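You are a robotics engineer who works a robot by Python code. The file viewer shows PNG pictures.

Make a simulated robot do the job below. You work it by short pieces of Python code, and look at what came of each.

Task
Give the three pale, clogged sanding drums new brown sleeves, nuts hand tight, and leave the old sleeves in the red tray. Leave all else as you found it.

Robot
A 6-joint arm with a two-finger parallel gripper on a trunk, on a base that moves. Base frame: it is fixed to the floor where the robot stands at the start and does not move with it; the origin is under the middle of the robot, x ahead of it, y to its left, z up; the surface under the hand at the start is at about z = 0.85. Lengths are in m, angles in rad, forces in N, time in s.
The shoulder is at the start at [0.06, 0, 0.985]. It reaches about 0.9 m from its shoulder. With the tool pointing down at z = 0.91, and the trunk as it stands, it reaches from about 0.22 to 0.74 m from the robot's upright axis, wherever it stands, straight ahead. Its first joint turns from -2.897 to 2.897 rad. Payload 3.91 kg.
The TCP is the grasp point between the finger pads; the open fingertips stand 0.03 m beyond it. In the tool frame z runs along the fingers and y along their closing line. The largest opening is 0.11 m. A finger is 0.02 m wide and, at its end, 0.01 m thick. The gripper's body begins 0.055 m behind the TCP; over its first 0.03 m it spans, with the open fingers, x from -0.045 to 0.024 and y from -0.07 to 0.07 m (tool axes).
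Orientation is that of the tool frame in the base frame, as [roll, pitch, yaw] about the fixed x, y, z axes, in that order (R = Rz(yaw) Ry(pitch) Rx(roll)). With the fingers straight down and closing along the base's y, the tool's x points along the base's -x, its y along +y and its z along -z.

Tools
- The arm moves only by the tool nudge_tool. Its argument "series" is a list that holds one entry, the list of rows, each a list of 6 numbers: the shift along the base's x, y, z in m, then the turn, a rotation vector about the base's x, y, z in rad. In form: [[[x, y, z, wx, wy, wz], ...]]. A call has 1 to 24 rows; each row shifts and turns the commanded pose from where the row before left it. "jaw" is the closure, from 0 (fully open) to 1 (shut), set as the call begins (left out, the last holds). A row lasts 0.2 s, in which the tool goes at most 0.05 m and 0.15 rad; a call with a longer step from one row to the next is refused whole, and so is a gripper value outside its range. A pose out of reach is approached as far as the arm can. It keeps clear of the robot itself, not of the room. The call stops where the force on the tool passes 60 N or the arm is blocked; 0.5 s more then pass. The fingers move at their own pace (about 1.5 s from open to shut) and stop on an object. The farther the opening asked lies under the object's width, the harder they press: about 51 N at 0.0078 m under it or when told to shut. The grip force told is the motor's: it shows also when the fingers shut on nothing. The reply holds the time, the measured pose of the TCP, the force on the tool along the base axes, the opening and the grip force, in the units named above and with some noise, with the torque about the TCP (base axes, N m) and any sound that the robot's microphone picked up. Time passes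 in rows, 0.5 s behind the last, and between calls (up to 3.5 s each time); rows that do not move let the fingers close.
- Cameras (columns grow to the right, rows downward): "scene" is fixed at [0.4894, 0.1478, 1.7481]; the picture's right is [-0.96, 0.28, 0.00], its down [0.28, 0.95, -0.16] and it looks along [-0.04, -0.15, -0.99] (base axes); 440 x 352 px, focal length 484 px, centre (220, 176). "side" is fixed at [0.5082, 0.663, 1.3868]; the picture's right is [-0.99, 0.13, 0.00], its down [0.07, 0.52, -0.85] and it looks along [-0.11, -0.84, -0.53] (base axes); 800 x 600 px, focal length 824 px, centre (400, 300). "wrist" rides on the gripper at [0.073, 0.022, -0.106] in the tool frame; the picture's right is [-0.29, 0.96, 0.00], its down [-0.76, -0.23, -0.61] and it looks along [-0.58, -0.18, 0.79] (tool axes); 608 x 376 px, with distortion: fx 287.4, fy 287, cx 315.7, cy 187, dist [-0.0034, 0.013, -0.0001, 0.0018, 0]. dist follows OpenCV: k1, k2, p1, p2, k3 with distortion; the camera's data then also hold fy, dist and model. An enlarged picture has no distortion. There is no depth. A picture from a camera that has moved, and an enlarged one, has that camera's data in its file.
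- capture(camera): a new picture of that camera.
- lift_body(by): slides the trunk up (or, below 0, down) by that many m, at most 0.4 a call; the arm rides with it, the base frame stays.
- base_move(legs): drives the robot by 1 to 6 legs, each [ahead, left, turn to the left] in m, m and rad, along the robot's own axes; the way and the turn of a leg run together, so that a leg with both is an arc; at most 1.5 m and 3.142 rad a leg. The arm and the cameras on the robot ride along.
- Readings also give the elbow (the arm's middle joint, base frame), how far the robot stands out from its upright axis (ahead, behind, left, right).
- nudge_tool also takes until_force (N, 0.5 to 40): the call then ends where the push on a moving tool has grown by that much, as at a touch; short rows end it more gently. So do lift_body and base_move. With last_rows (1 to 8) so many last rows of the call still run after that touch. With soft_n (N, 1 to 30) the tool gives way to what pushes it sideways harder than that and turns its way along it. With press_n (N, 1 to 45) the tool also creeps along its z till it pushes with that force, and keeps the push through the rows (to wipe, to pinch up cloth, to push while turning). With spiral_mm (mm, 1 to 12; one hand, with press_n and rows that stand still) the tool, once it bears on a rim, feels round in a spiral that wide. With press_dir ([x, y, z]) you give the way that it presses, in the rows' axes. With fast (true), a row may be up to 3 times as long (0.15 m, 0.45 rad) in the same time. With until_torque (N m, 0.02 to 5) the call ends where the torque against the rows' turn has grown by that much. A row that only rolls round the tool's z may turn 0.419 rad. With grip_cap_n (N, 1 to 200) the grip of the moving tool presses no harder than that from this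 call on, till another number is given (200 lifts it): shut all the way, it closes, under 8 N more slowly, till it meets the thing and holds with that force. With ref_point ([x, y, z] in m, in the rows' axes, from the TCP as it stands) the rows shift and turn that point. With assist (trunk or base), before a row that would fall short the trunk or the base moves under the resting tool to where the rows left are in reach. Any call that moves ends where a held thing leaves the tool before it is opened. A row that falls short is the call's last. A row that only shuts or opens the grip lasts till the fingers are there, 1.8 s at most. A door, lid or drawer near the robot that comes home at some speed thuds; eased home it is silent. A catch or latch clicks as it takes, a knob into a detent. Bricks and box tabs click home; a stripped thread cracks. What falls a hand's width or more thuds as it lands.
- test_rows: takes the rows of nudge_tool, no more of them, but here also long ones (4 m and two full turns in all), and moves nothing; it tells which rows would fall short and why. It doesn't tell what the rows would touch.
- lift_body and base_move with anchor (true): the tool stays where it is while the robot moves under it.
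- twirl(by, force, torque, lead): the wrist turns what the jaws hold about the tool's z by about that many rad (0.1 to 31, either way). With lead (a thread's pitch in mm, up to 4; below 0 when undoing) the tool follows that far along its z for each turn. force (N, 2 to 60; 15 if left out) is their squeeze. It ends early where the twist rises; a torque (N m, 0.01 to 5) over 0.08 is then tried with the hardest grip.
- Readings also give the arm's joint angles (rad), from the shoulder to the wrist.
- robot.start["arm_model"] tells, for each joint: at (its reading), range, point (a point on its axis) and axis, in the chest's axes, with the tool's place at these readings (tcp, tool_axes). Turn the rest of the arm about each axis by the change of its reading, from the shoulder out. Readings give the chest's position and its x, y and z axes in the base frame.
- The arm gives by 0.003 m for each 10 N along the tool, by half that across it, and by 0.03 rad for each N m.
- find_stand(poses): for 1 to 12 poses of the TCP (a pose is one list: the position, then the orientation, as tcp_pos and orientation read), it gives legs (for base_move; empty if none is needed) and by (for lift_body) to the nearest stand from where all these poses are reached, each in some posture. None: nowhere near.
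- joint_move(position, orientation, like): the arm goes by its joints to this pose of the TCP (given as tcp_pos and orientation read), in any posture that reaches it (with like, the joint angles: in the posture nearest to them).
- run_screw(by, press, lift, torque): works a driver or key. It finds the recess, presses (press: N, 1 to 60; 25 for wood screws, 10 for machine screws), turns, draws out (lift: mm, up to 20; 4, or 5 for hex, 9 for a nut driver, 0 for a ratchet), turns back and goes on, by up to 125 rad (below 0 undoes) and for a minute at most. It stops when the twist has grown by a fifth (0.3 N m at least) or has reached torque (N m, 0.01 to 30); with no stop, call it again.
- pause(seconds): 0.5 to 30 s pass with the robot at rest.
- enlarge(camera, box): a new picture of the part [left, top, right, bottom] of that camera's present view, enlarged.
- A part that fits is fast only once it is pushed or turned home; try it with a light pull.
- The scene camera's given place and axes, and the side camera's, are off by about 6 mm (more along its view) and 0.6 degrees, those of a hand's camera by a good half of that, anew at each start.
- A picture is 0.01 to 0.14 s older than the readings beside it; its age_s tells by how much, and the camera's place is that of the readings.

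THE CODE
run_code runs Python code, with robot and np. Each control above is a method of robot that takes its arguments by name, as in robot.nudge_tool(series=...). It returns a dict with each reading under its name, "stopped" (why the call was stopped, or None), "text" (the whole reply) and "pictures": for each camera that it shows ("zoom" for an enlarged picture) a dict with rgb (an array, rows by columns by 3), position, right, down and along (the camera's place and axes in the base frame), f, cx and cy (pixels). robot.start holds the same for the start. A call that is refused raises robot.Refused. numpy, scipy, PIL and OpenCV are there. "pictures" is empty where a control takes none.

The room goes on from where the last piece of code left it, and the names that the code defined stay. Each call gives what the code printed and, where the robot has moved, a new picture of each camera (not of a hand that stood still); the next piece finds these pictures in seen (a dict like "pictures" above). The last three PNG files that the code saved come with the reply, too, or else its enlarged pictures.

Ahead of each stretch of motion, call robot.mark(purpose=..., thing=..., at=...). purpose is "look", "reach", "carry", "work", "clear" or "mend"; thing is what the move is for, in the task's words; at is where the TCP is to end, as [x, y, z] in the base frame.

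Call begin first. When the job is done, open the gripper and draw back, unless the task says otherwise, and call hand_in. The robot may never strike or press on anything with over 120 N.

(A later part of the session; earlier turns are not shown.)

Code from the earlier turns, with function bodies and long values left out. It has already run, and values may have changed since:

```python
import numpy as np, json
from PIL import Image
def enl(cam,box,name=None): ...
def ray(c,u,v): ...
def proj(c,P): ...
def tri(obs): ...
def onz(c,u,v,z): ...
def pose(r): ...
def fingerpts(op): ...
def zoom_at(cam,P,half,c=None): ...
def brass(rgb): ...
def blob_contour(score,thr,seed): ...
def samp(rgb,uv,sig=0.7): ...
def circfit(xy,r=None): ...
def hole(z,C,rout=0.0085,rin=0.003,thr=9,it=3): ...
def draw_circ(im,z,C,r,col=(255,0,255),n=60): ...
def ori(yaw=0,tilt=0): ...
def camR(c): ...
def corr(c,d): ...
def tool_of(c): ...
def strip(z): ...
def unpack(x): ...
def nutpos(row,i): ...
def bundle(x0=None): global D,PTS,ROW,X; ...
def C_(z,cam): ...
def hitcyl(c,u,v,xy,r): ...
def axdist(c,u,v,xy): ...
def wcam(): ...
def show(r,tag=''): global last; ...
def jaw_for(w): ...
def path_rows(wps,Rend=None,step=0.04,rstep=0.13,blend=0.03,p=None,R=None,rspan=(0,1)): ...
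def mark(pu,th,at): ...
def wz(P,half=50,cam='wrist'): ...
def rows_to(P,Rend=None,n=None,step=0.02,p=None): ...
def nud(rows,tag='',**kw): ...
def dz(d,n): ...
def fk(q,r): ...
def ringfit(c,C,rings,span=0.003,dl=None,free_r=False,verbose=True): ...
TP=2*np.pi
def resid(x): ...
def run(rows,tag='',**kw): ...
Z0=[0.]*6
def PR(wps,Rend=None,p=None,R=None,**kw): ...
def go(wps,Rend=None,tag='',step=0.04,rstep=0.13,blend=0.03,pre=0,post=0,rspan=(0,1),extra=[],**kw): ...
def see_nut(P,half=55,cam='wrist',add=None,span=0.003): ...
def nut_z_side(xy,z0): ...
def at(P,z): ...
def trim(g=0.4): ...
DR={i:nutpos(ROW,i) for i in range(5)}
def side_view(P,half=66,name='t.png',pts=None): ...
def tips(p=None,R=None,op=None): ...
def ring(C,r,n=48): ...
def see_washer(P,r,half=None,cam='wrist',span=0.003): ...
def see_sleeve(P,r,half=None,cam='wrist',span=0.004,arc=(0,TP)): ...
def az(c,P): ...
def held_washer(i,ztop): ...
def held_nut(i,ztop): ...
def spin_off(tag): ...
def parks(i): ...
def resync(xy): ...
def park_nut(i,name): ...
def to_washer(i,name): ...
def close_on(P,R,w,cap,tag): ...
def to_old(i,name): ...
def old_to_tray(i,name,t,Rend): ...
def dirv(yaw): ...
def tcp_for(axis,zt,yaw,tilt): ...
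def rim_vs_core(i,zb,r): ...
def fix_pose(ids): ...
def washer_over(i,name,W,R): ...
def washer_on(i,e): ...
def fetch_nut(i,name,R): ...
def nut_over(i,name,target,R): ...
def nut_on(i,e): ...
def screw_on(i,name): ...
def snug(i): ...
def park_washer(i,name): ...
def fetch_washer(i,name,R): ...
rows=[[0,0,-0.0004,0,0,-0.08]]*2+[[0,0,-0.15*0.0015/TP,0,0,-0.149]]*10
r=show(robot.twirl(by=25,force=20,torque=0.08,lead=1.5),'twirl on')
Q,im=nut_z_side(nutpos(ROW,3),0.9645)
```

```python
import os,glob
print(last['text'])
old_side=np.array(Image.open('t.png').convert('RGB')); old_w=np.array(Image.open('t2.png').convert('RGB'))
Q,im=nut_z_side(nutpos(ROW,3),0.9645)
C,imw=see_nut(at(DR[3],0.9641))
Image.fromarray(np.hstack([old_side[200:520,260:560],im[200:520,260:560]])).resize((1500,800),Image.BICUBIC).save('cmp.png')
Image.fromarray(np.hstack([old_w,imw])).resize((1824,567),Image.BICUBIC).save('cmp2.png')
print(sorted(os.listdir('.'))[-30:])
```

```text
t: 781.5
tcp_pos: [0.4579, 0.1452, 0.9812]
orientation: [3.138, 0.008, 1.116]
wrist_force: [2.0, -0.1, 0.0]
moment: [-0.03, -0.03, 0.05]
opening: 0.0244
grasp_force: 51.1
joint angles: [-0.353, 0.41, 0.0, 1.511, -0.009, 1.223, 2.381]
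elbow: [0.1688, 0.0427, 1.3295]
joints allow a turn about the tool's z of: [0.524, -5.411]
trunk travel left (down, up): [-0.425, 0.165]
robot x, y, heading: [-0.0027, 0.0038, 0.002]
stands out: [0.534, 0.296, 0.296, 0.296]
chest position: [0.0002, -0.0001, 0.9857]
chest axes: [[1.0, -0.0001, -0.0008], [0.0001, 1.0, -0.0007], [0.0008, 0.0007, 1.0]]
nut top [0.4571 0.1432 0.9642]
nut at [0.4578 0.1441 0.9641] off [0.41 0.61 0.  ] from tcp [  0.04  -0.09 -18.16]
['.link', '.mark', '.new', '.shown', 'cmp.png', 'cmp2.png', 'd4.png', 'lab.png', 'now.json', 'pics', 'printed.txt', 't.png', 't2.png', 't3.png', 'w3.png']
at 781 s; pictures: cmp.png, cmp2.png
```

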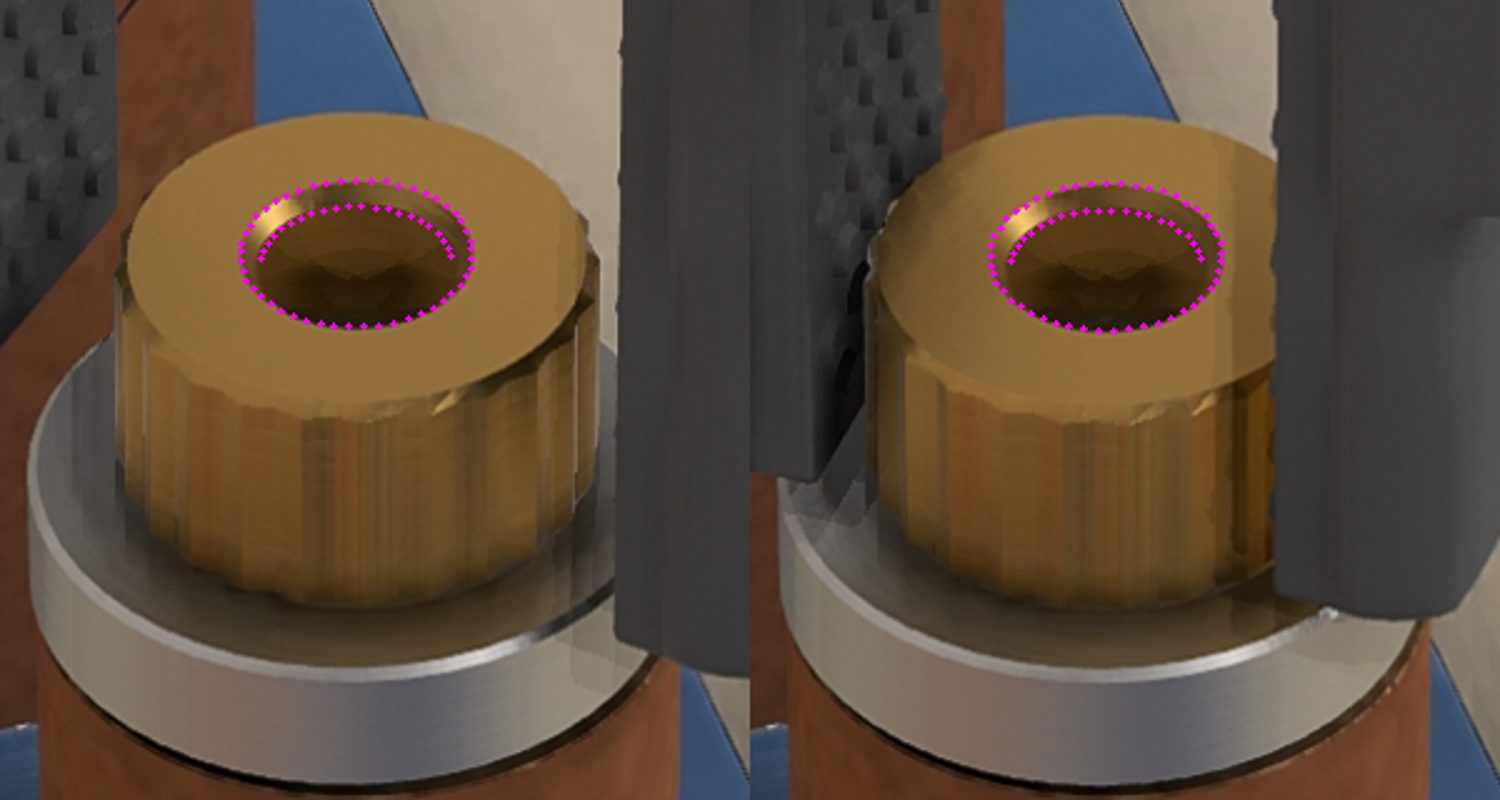

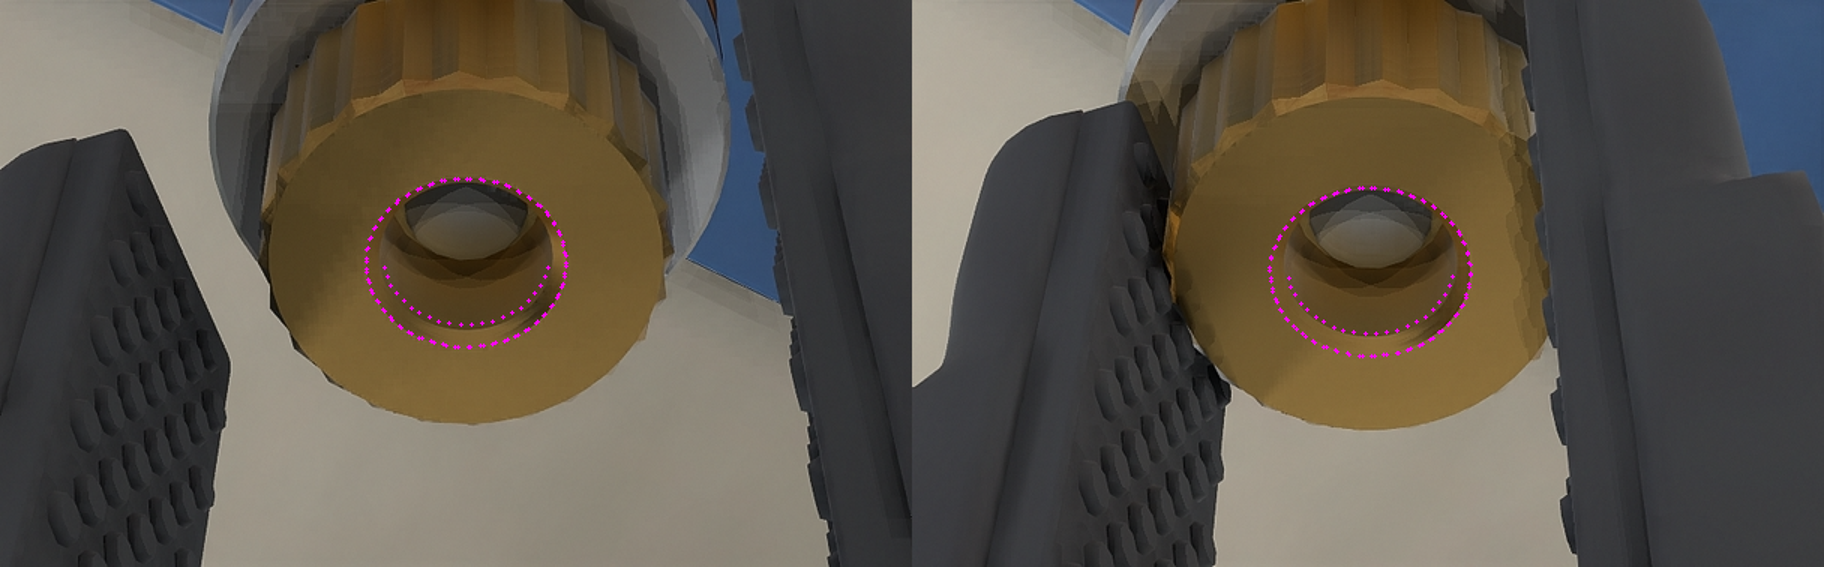

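```python
z0s,_=wz(at(DR[3],0.96),66,'side'); z0w,_=wz(at(DR[3],0.9641),55)
run([[0,0,0,0,0,-0.015]]*3,'feel')
z1s,_=wz(at(DR[3],0.96),66,'side'); z1w,_=wz(at(DR[3],0.9641),55)
Image.fromarray(np.vstack([z0s['rgb'][280:440,280:520],z1s['rgb'][280:440,280:520]])).resize((960,1280),Image.BICUBIC).save('cmp.png')
Image.fromarray(np.vstack([z0w['rgb'][:220,120:500],z1w['rgb'][:220,120:500]])).resize((1140,1320),Image.BICUBIC).save('cmp2.png')
```

```text
[feel] t=782.3 stop=None tcp=[0.4583, 0.145, 0.9816] camtcp=[0.4586 0.1439 0.9827] rpy=[ 0.0032 -0.0061 -2.0781] F=[1.9, -0.4, 0.2] M=[-0.02, -0.02, 0.14] open=0.0243 grip=51.4
     ["joints allow a turn about the tool's z of: [0.524, -5.411]"]
     cmd [0.4574 0.1435 0.9825] meas-cmd mm [1.2 0.4 0.2] rot [-0.0014  0.0005  0.0054]
at 782 s; pictures: scene, wrist, side, cmp.png, cmp2.png
```

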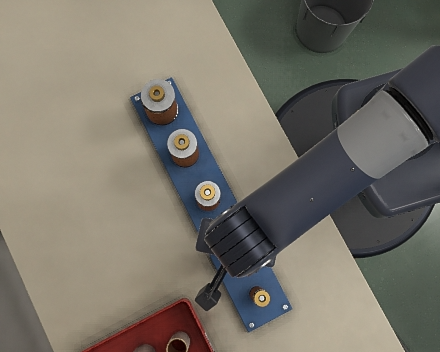

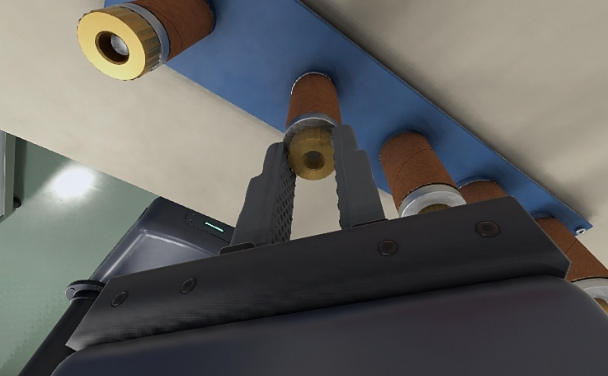

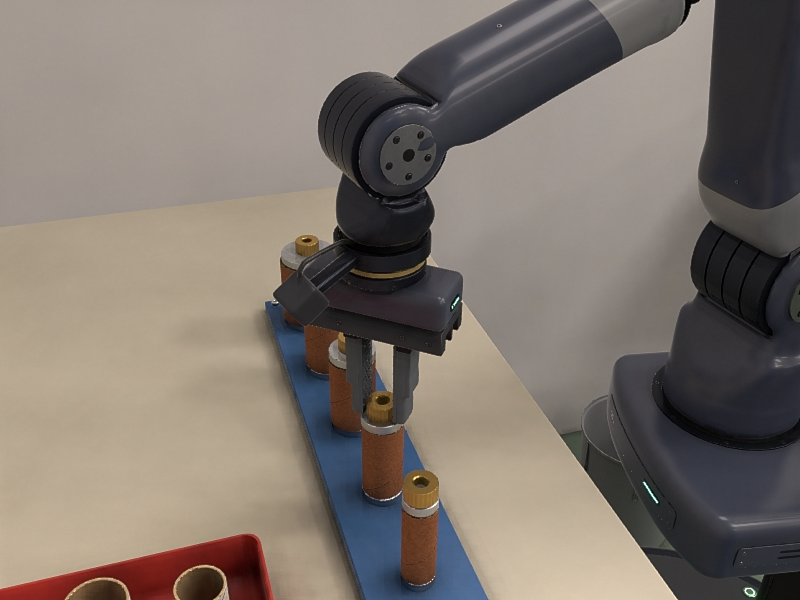

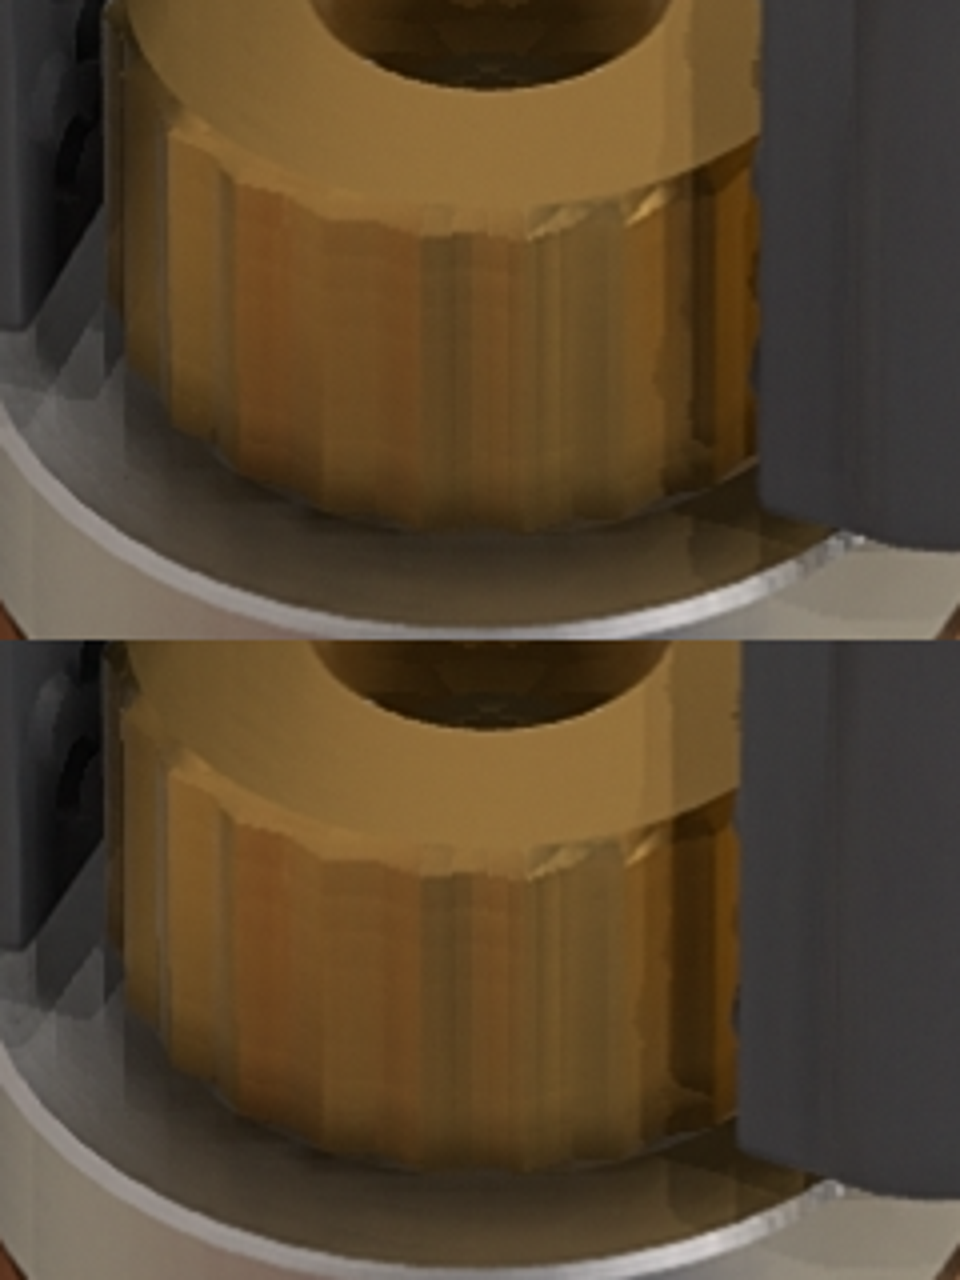

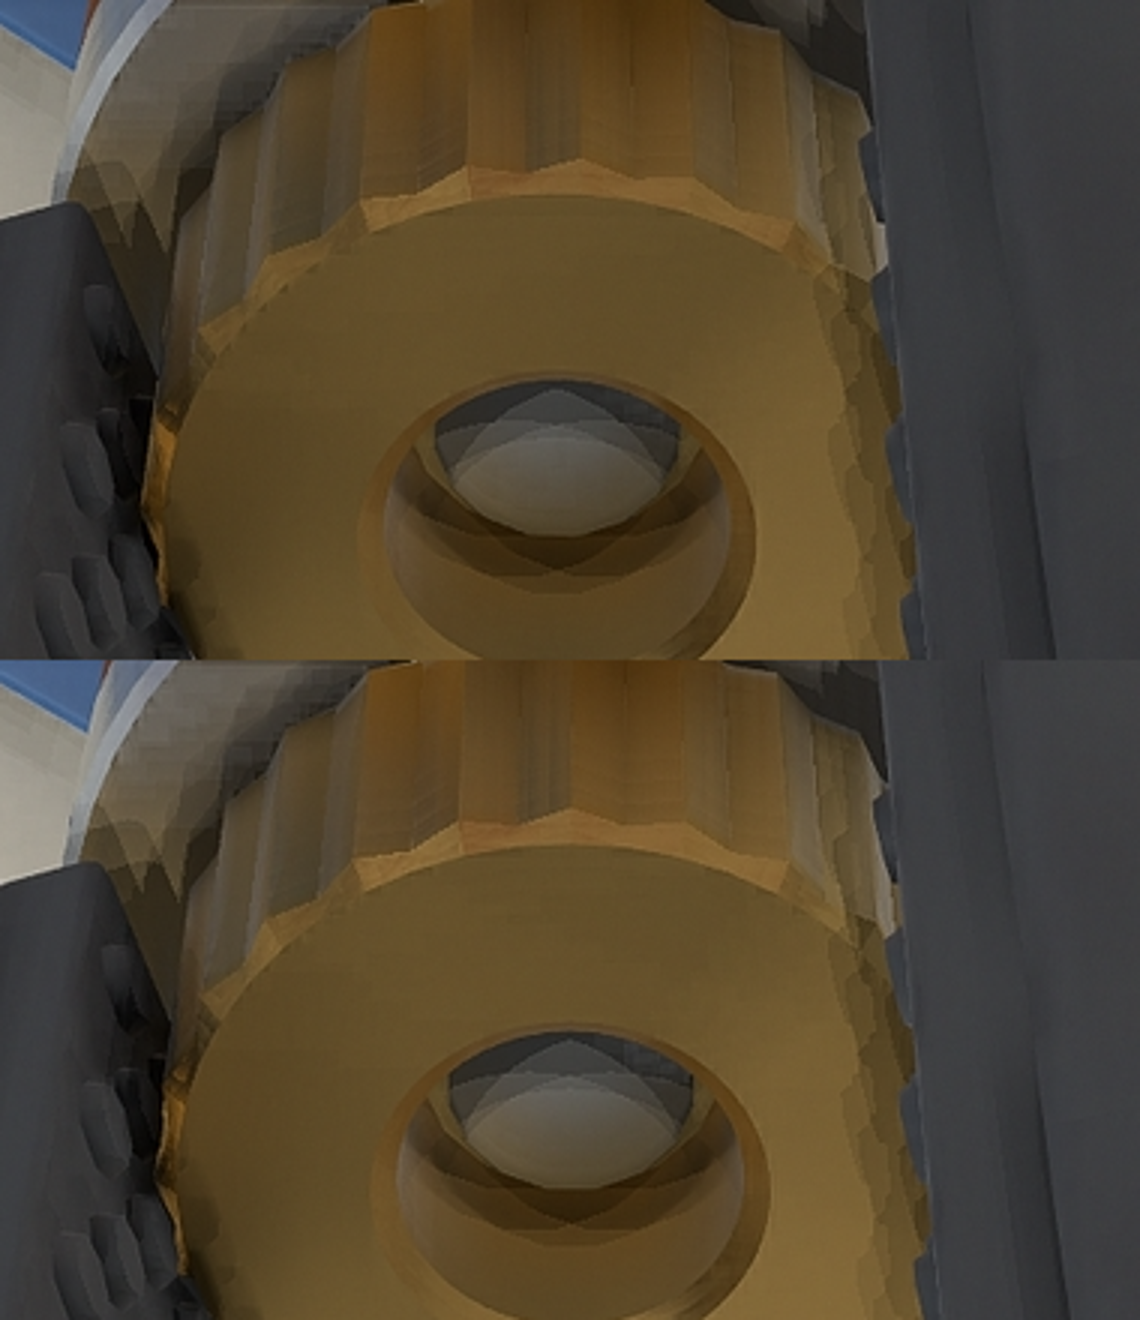

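```python
run([[0,0,0,0,0,-0.025]]*6,'snug3',until_torque=0.36)
z2s,_=wz(at(DR[3],0.96),66,'side')
Image.fromarray(np.vstack([z1s['rgb'][280:440,280:520],z2s['rgb'][280:440,280:520]])).resize((720,960),Image.BICUBIC).save('cmp.png')
```

```text
[snug3] t=784.6 stop=None tcp=[0.4586, 0.1453, 0.9817] camtcp=[0.4565 0.144  0.9829] rpy=[ 0.0035 -0.0078 -2.212 ] F=[-0.2, 0.8, -0.8] M=[0.04, 0.2, 0.39] open=0.0243 grip=50.8
     ["joints allow a turn about the tool's z of: [0.349, -5.585]"]
     cmd [0.4574 0.1435 0.9825] meas-cmd mm [-0.9  0.5  0.4] rot [-0.0028  0.0015  0.0214]
at 785 s; pictures: scene, wrist, side, cmp.png
```

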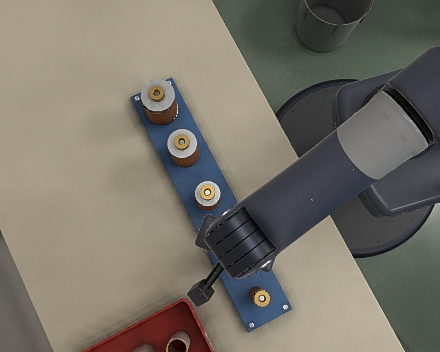

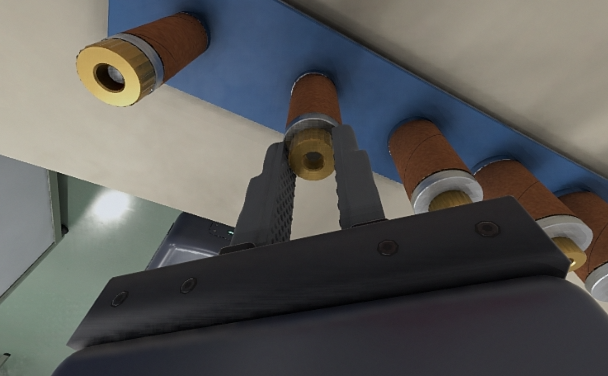

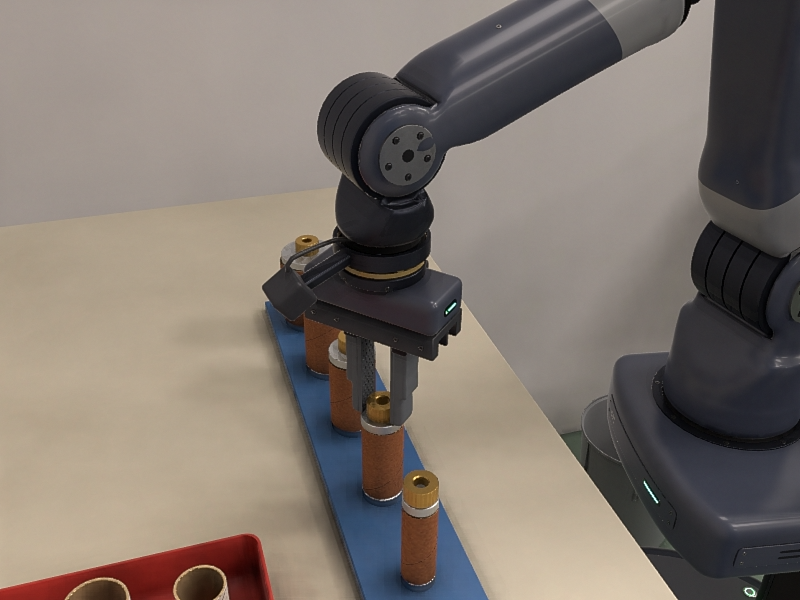

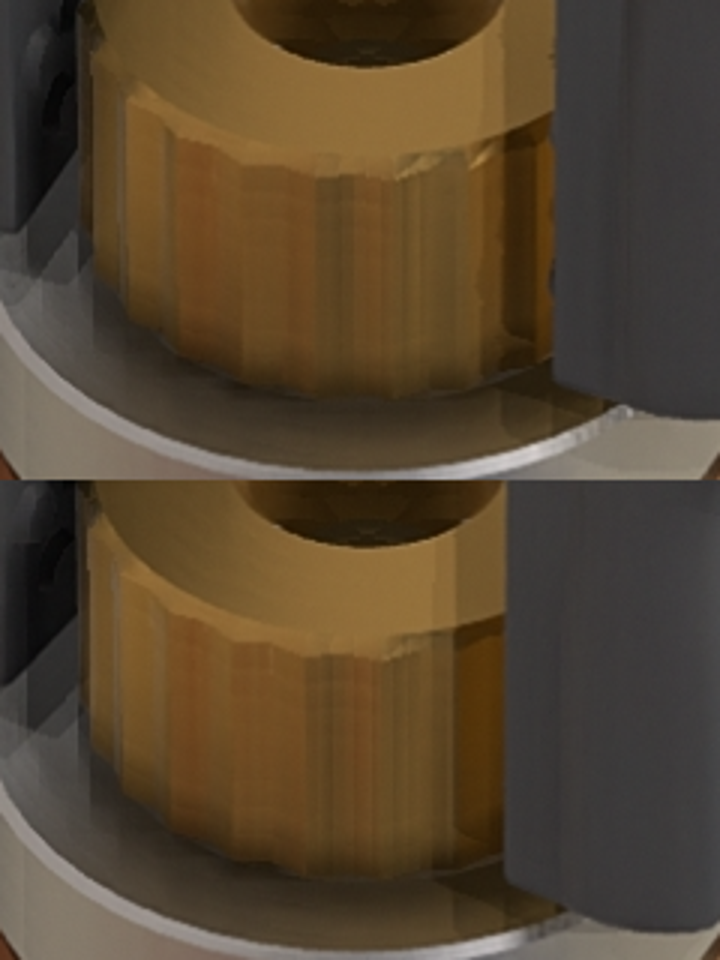

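```python
run([[0,0,0,0,0,-0.025]]*3,'snug4',until_torque=0.2)
z3s,_=wz(at(DR[3],0.96),66,'side')
Image.fromarray(np.vstack([z2s['rgb'][280:440,280:520],z3s['rgb'][280:440,280:520]])).resize((720,960),Image.BICUBIC).save('cmp.png')
```

```text
[snug4] t=785.7 stop=None tcp=[0.4585, 0.1452, 0.9817] camtcp=[0.459  0.1436 0.984 ] rpy=[ 0.0038 -0.011  -2.2834] F=[-0.8, 1.5, 1.2] M=[0.03, 0.03, 0.54] open=0.0244 grip=50.9
     ["joints allow a turn about the tool's z of: [0.349, -5.585]"]
     cmd [0.4574 0.1435 0.9825] meas-cmd mm [1.6 0.1 1.6] rot [-0.0053  0.0036  0.025 ]
at 786 s; pictures: scene, wrist, side, cmp.png
```

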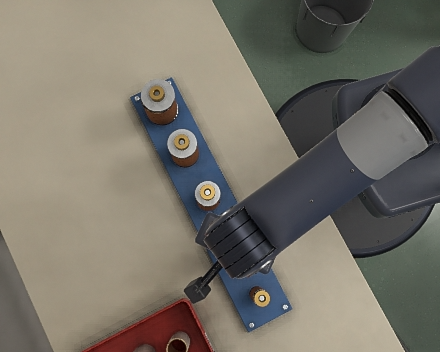

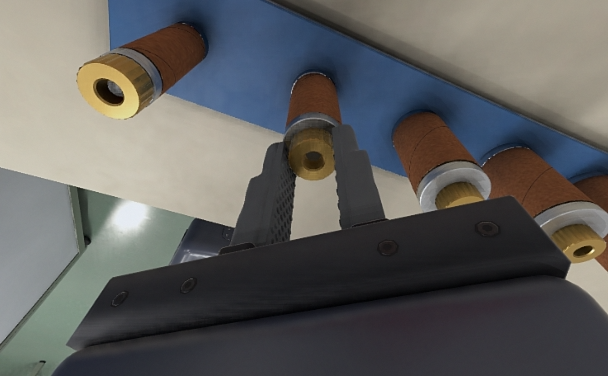

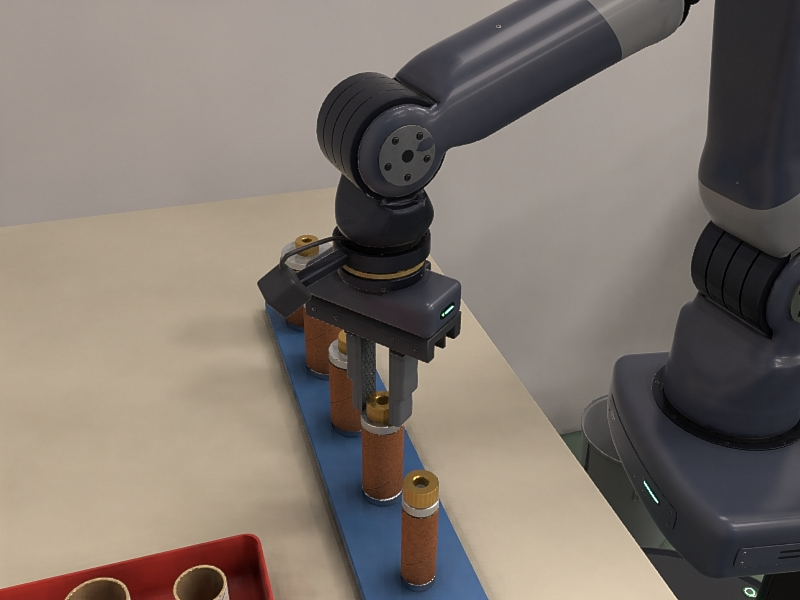

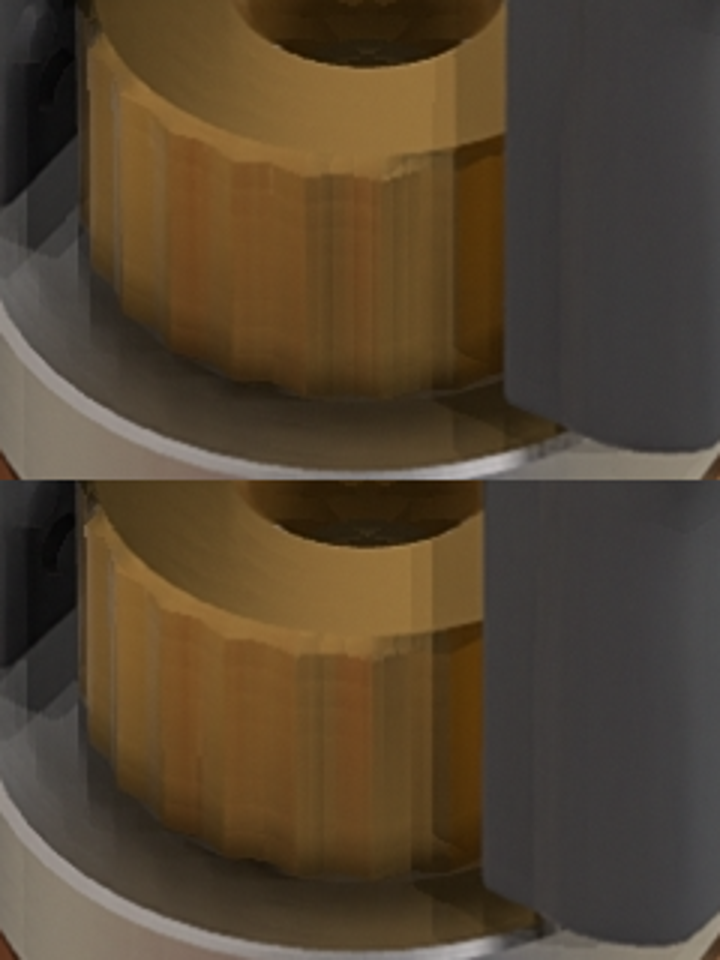

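```python
end=np.array([0.37,0.12,1.12])
mark('clear','small drum',end)
go([at(DR[3],1.06),end],None,'draw back',step=0.035,blend=0.035,pre=2,jaw=0.0)
for j in range(5): nut_z_side(nutpos(ROW,j),0.9641)
a=enl('side',[240,225,420,360])['rgb']; b=enl('side',[270,320,510,500])['rgb']; c_=enl('scene',[70,262,220,352])['rgb']
Image.fromarray(a).save('t.png'); Image.fromarray(enl('side',[240,320,560,560])['rgb']).save('t2.png'); Image.fromarray(c_).save('t3.png')
```

```text
[draw back] t=789.1 stop=None tcp=[0.3709, 0.1231, 1.1202] camtcp=[0.3702 0.122  1.1203] rpy=[ 0.0101 -0.0104 -2.3056] F=[-0.5, -0.2, 0.4] M=[-0.01, 0.02, 0.03] open=0.1094 grip=0.0
     ["joints allow a turn about the tool's z of: [0.175, -5.585]"]
     cmd [0.37 0.12 1.12] meas-cmd mm [0.2 2.  0.3] rot [-0.0091 -0.0014  0.0029]
nut top [ 0.5108 -0.1388  0.9643]
nut top [ 0.4929 -0.0448  0.9643]
nut top [0.475  0.0492 0.9643]
nut top [0.4571 0.1432 0.9642]
nut top [0.4392 0.2372 0.9643]
4.44 times; it has an f, cx and cy of its own (600, 800, 3) 3663.3 711.1 333.3
3.33 times; it has an f, cx and cy of its own (600, 800, 3) 2747.5 433.3 -66.7
2.93 times; it has an f, cx and cy of its own (352, 440, 3) 1418.4 440.0 -164.3
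2.50 times; it has an f, cx and cy of its own (600, 800, 3) 2060.6 400.0 -50.0
at 789 s; pictures: scene, wrist, side, t.png, t2.png, t3.png
```

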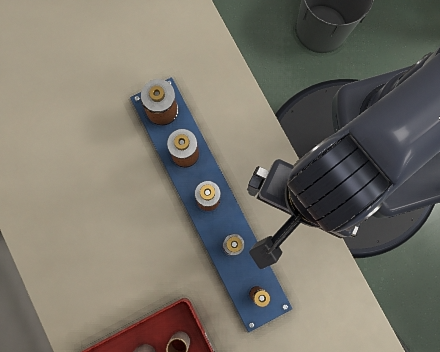

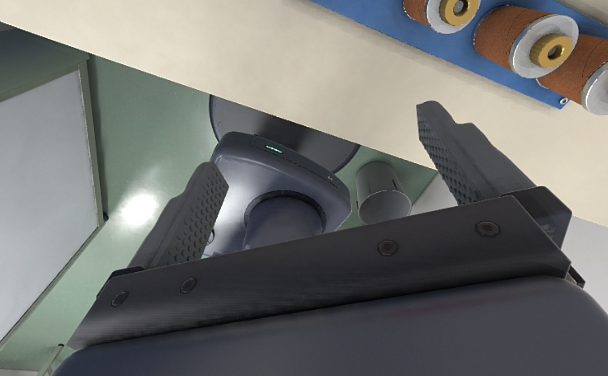

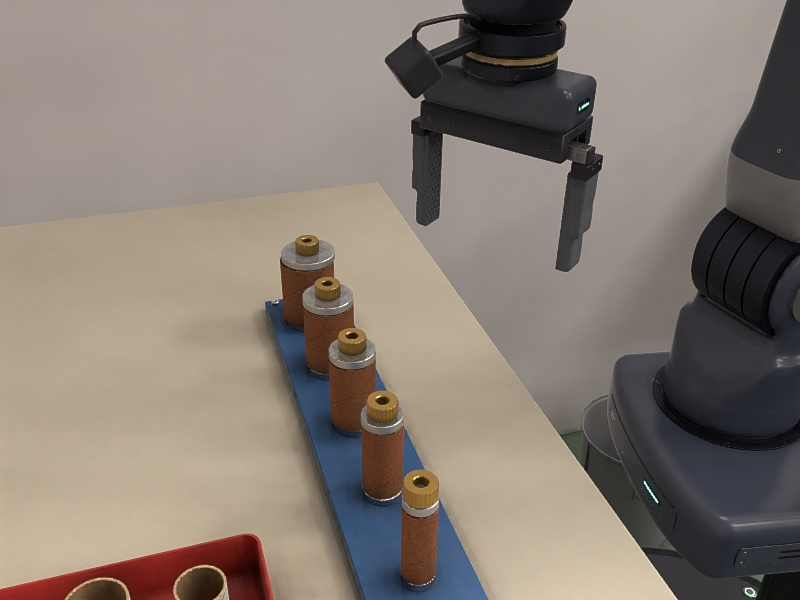

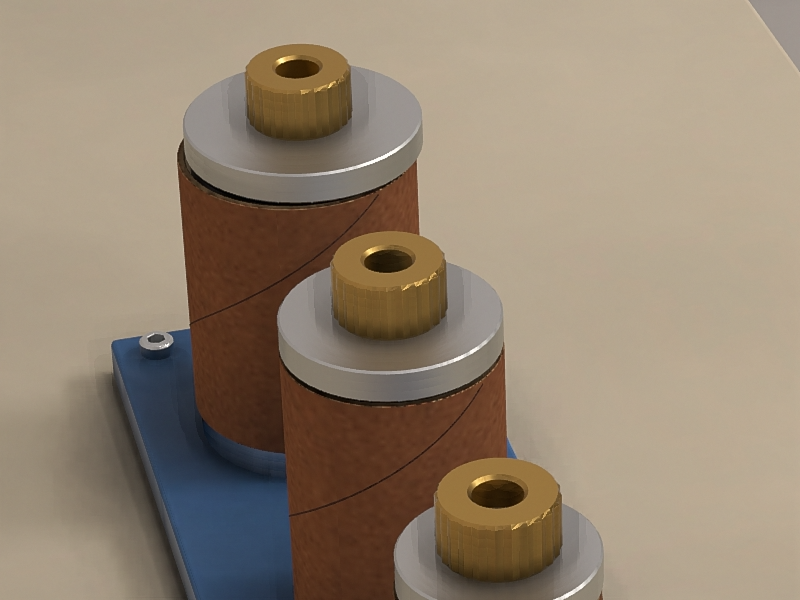

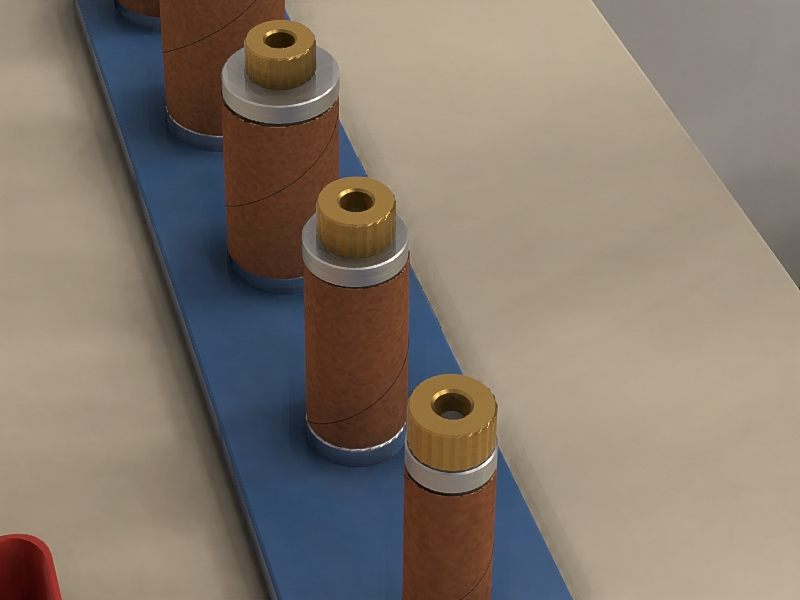

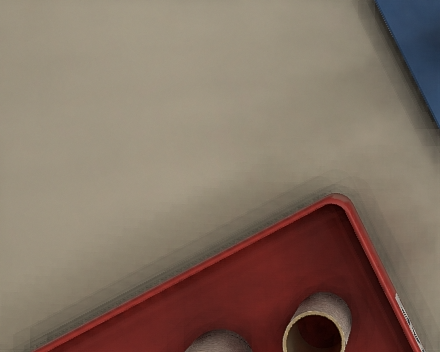

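Request:
hand_in()

```text
Handed in.
```

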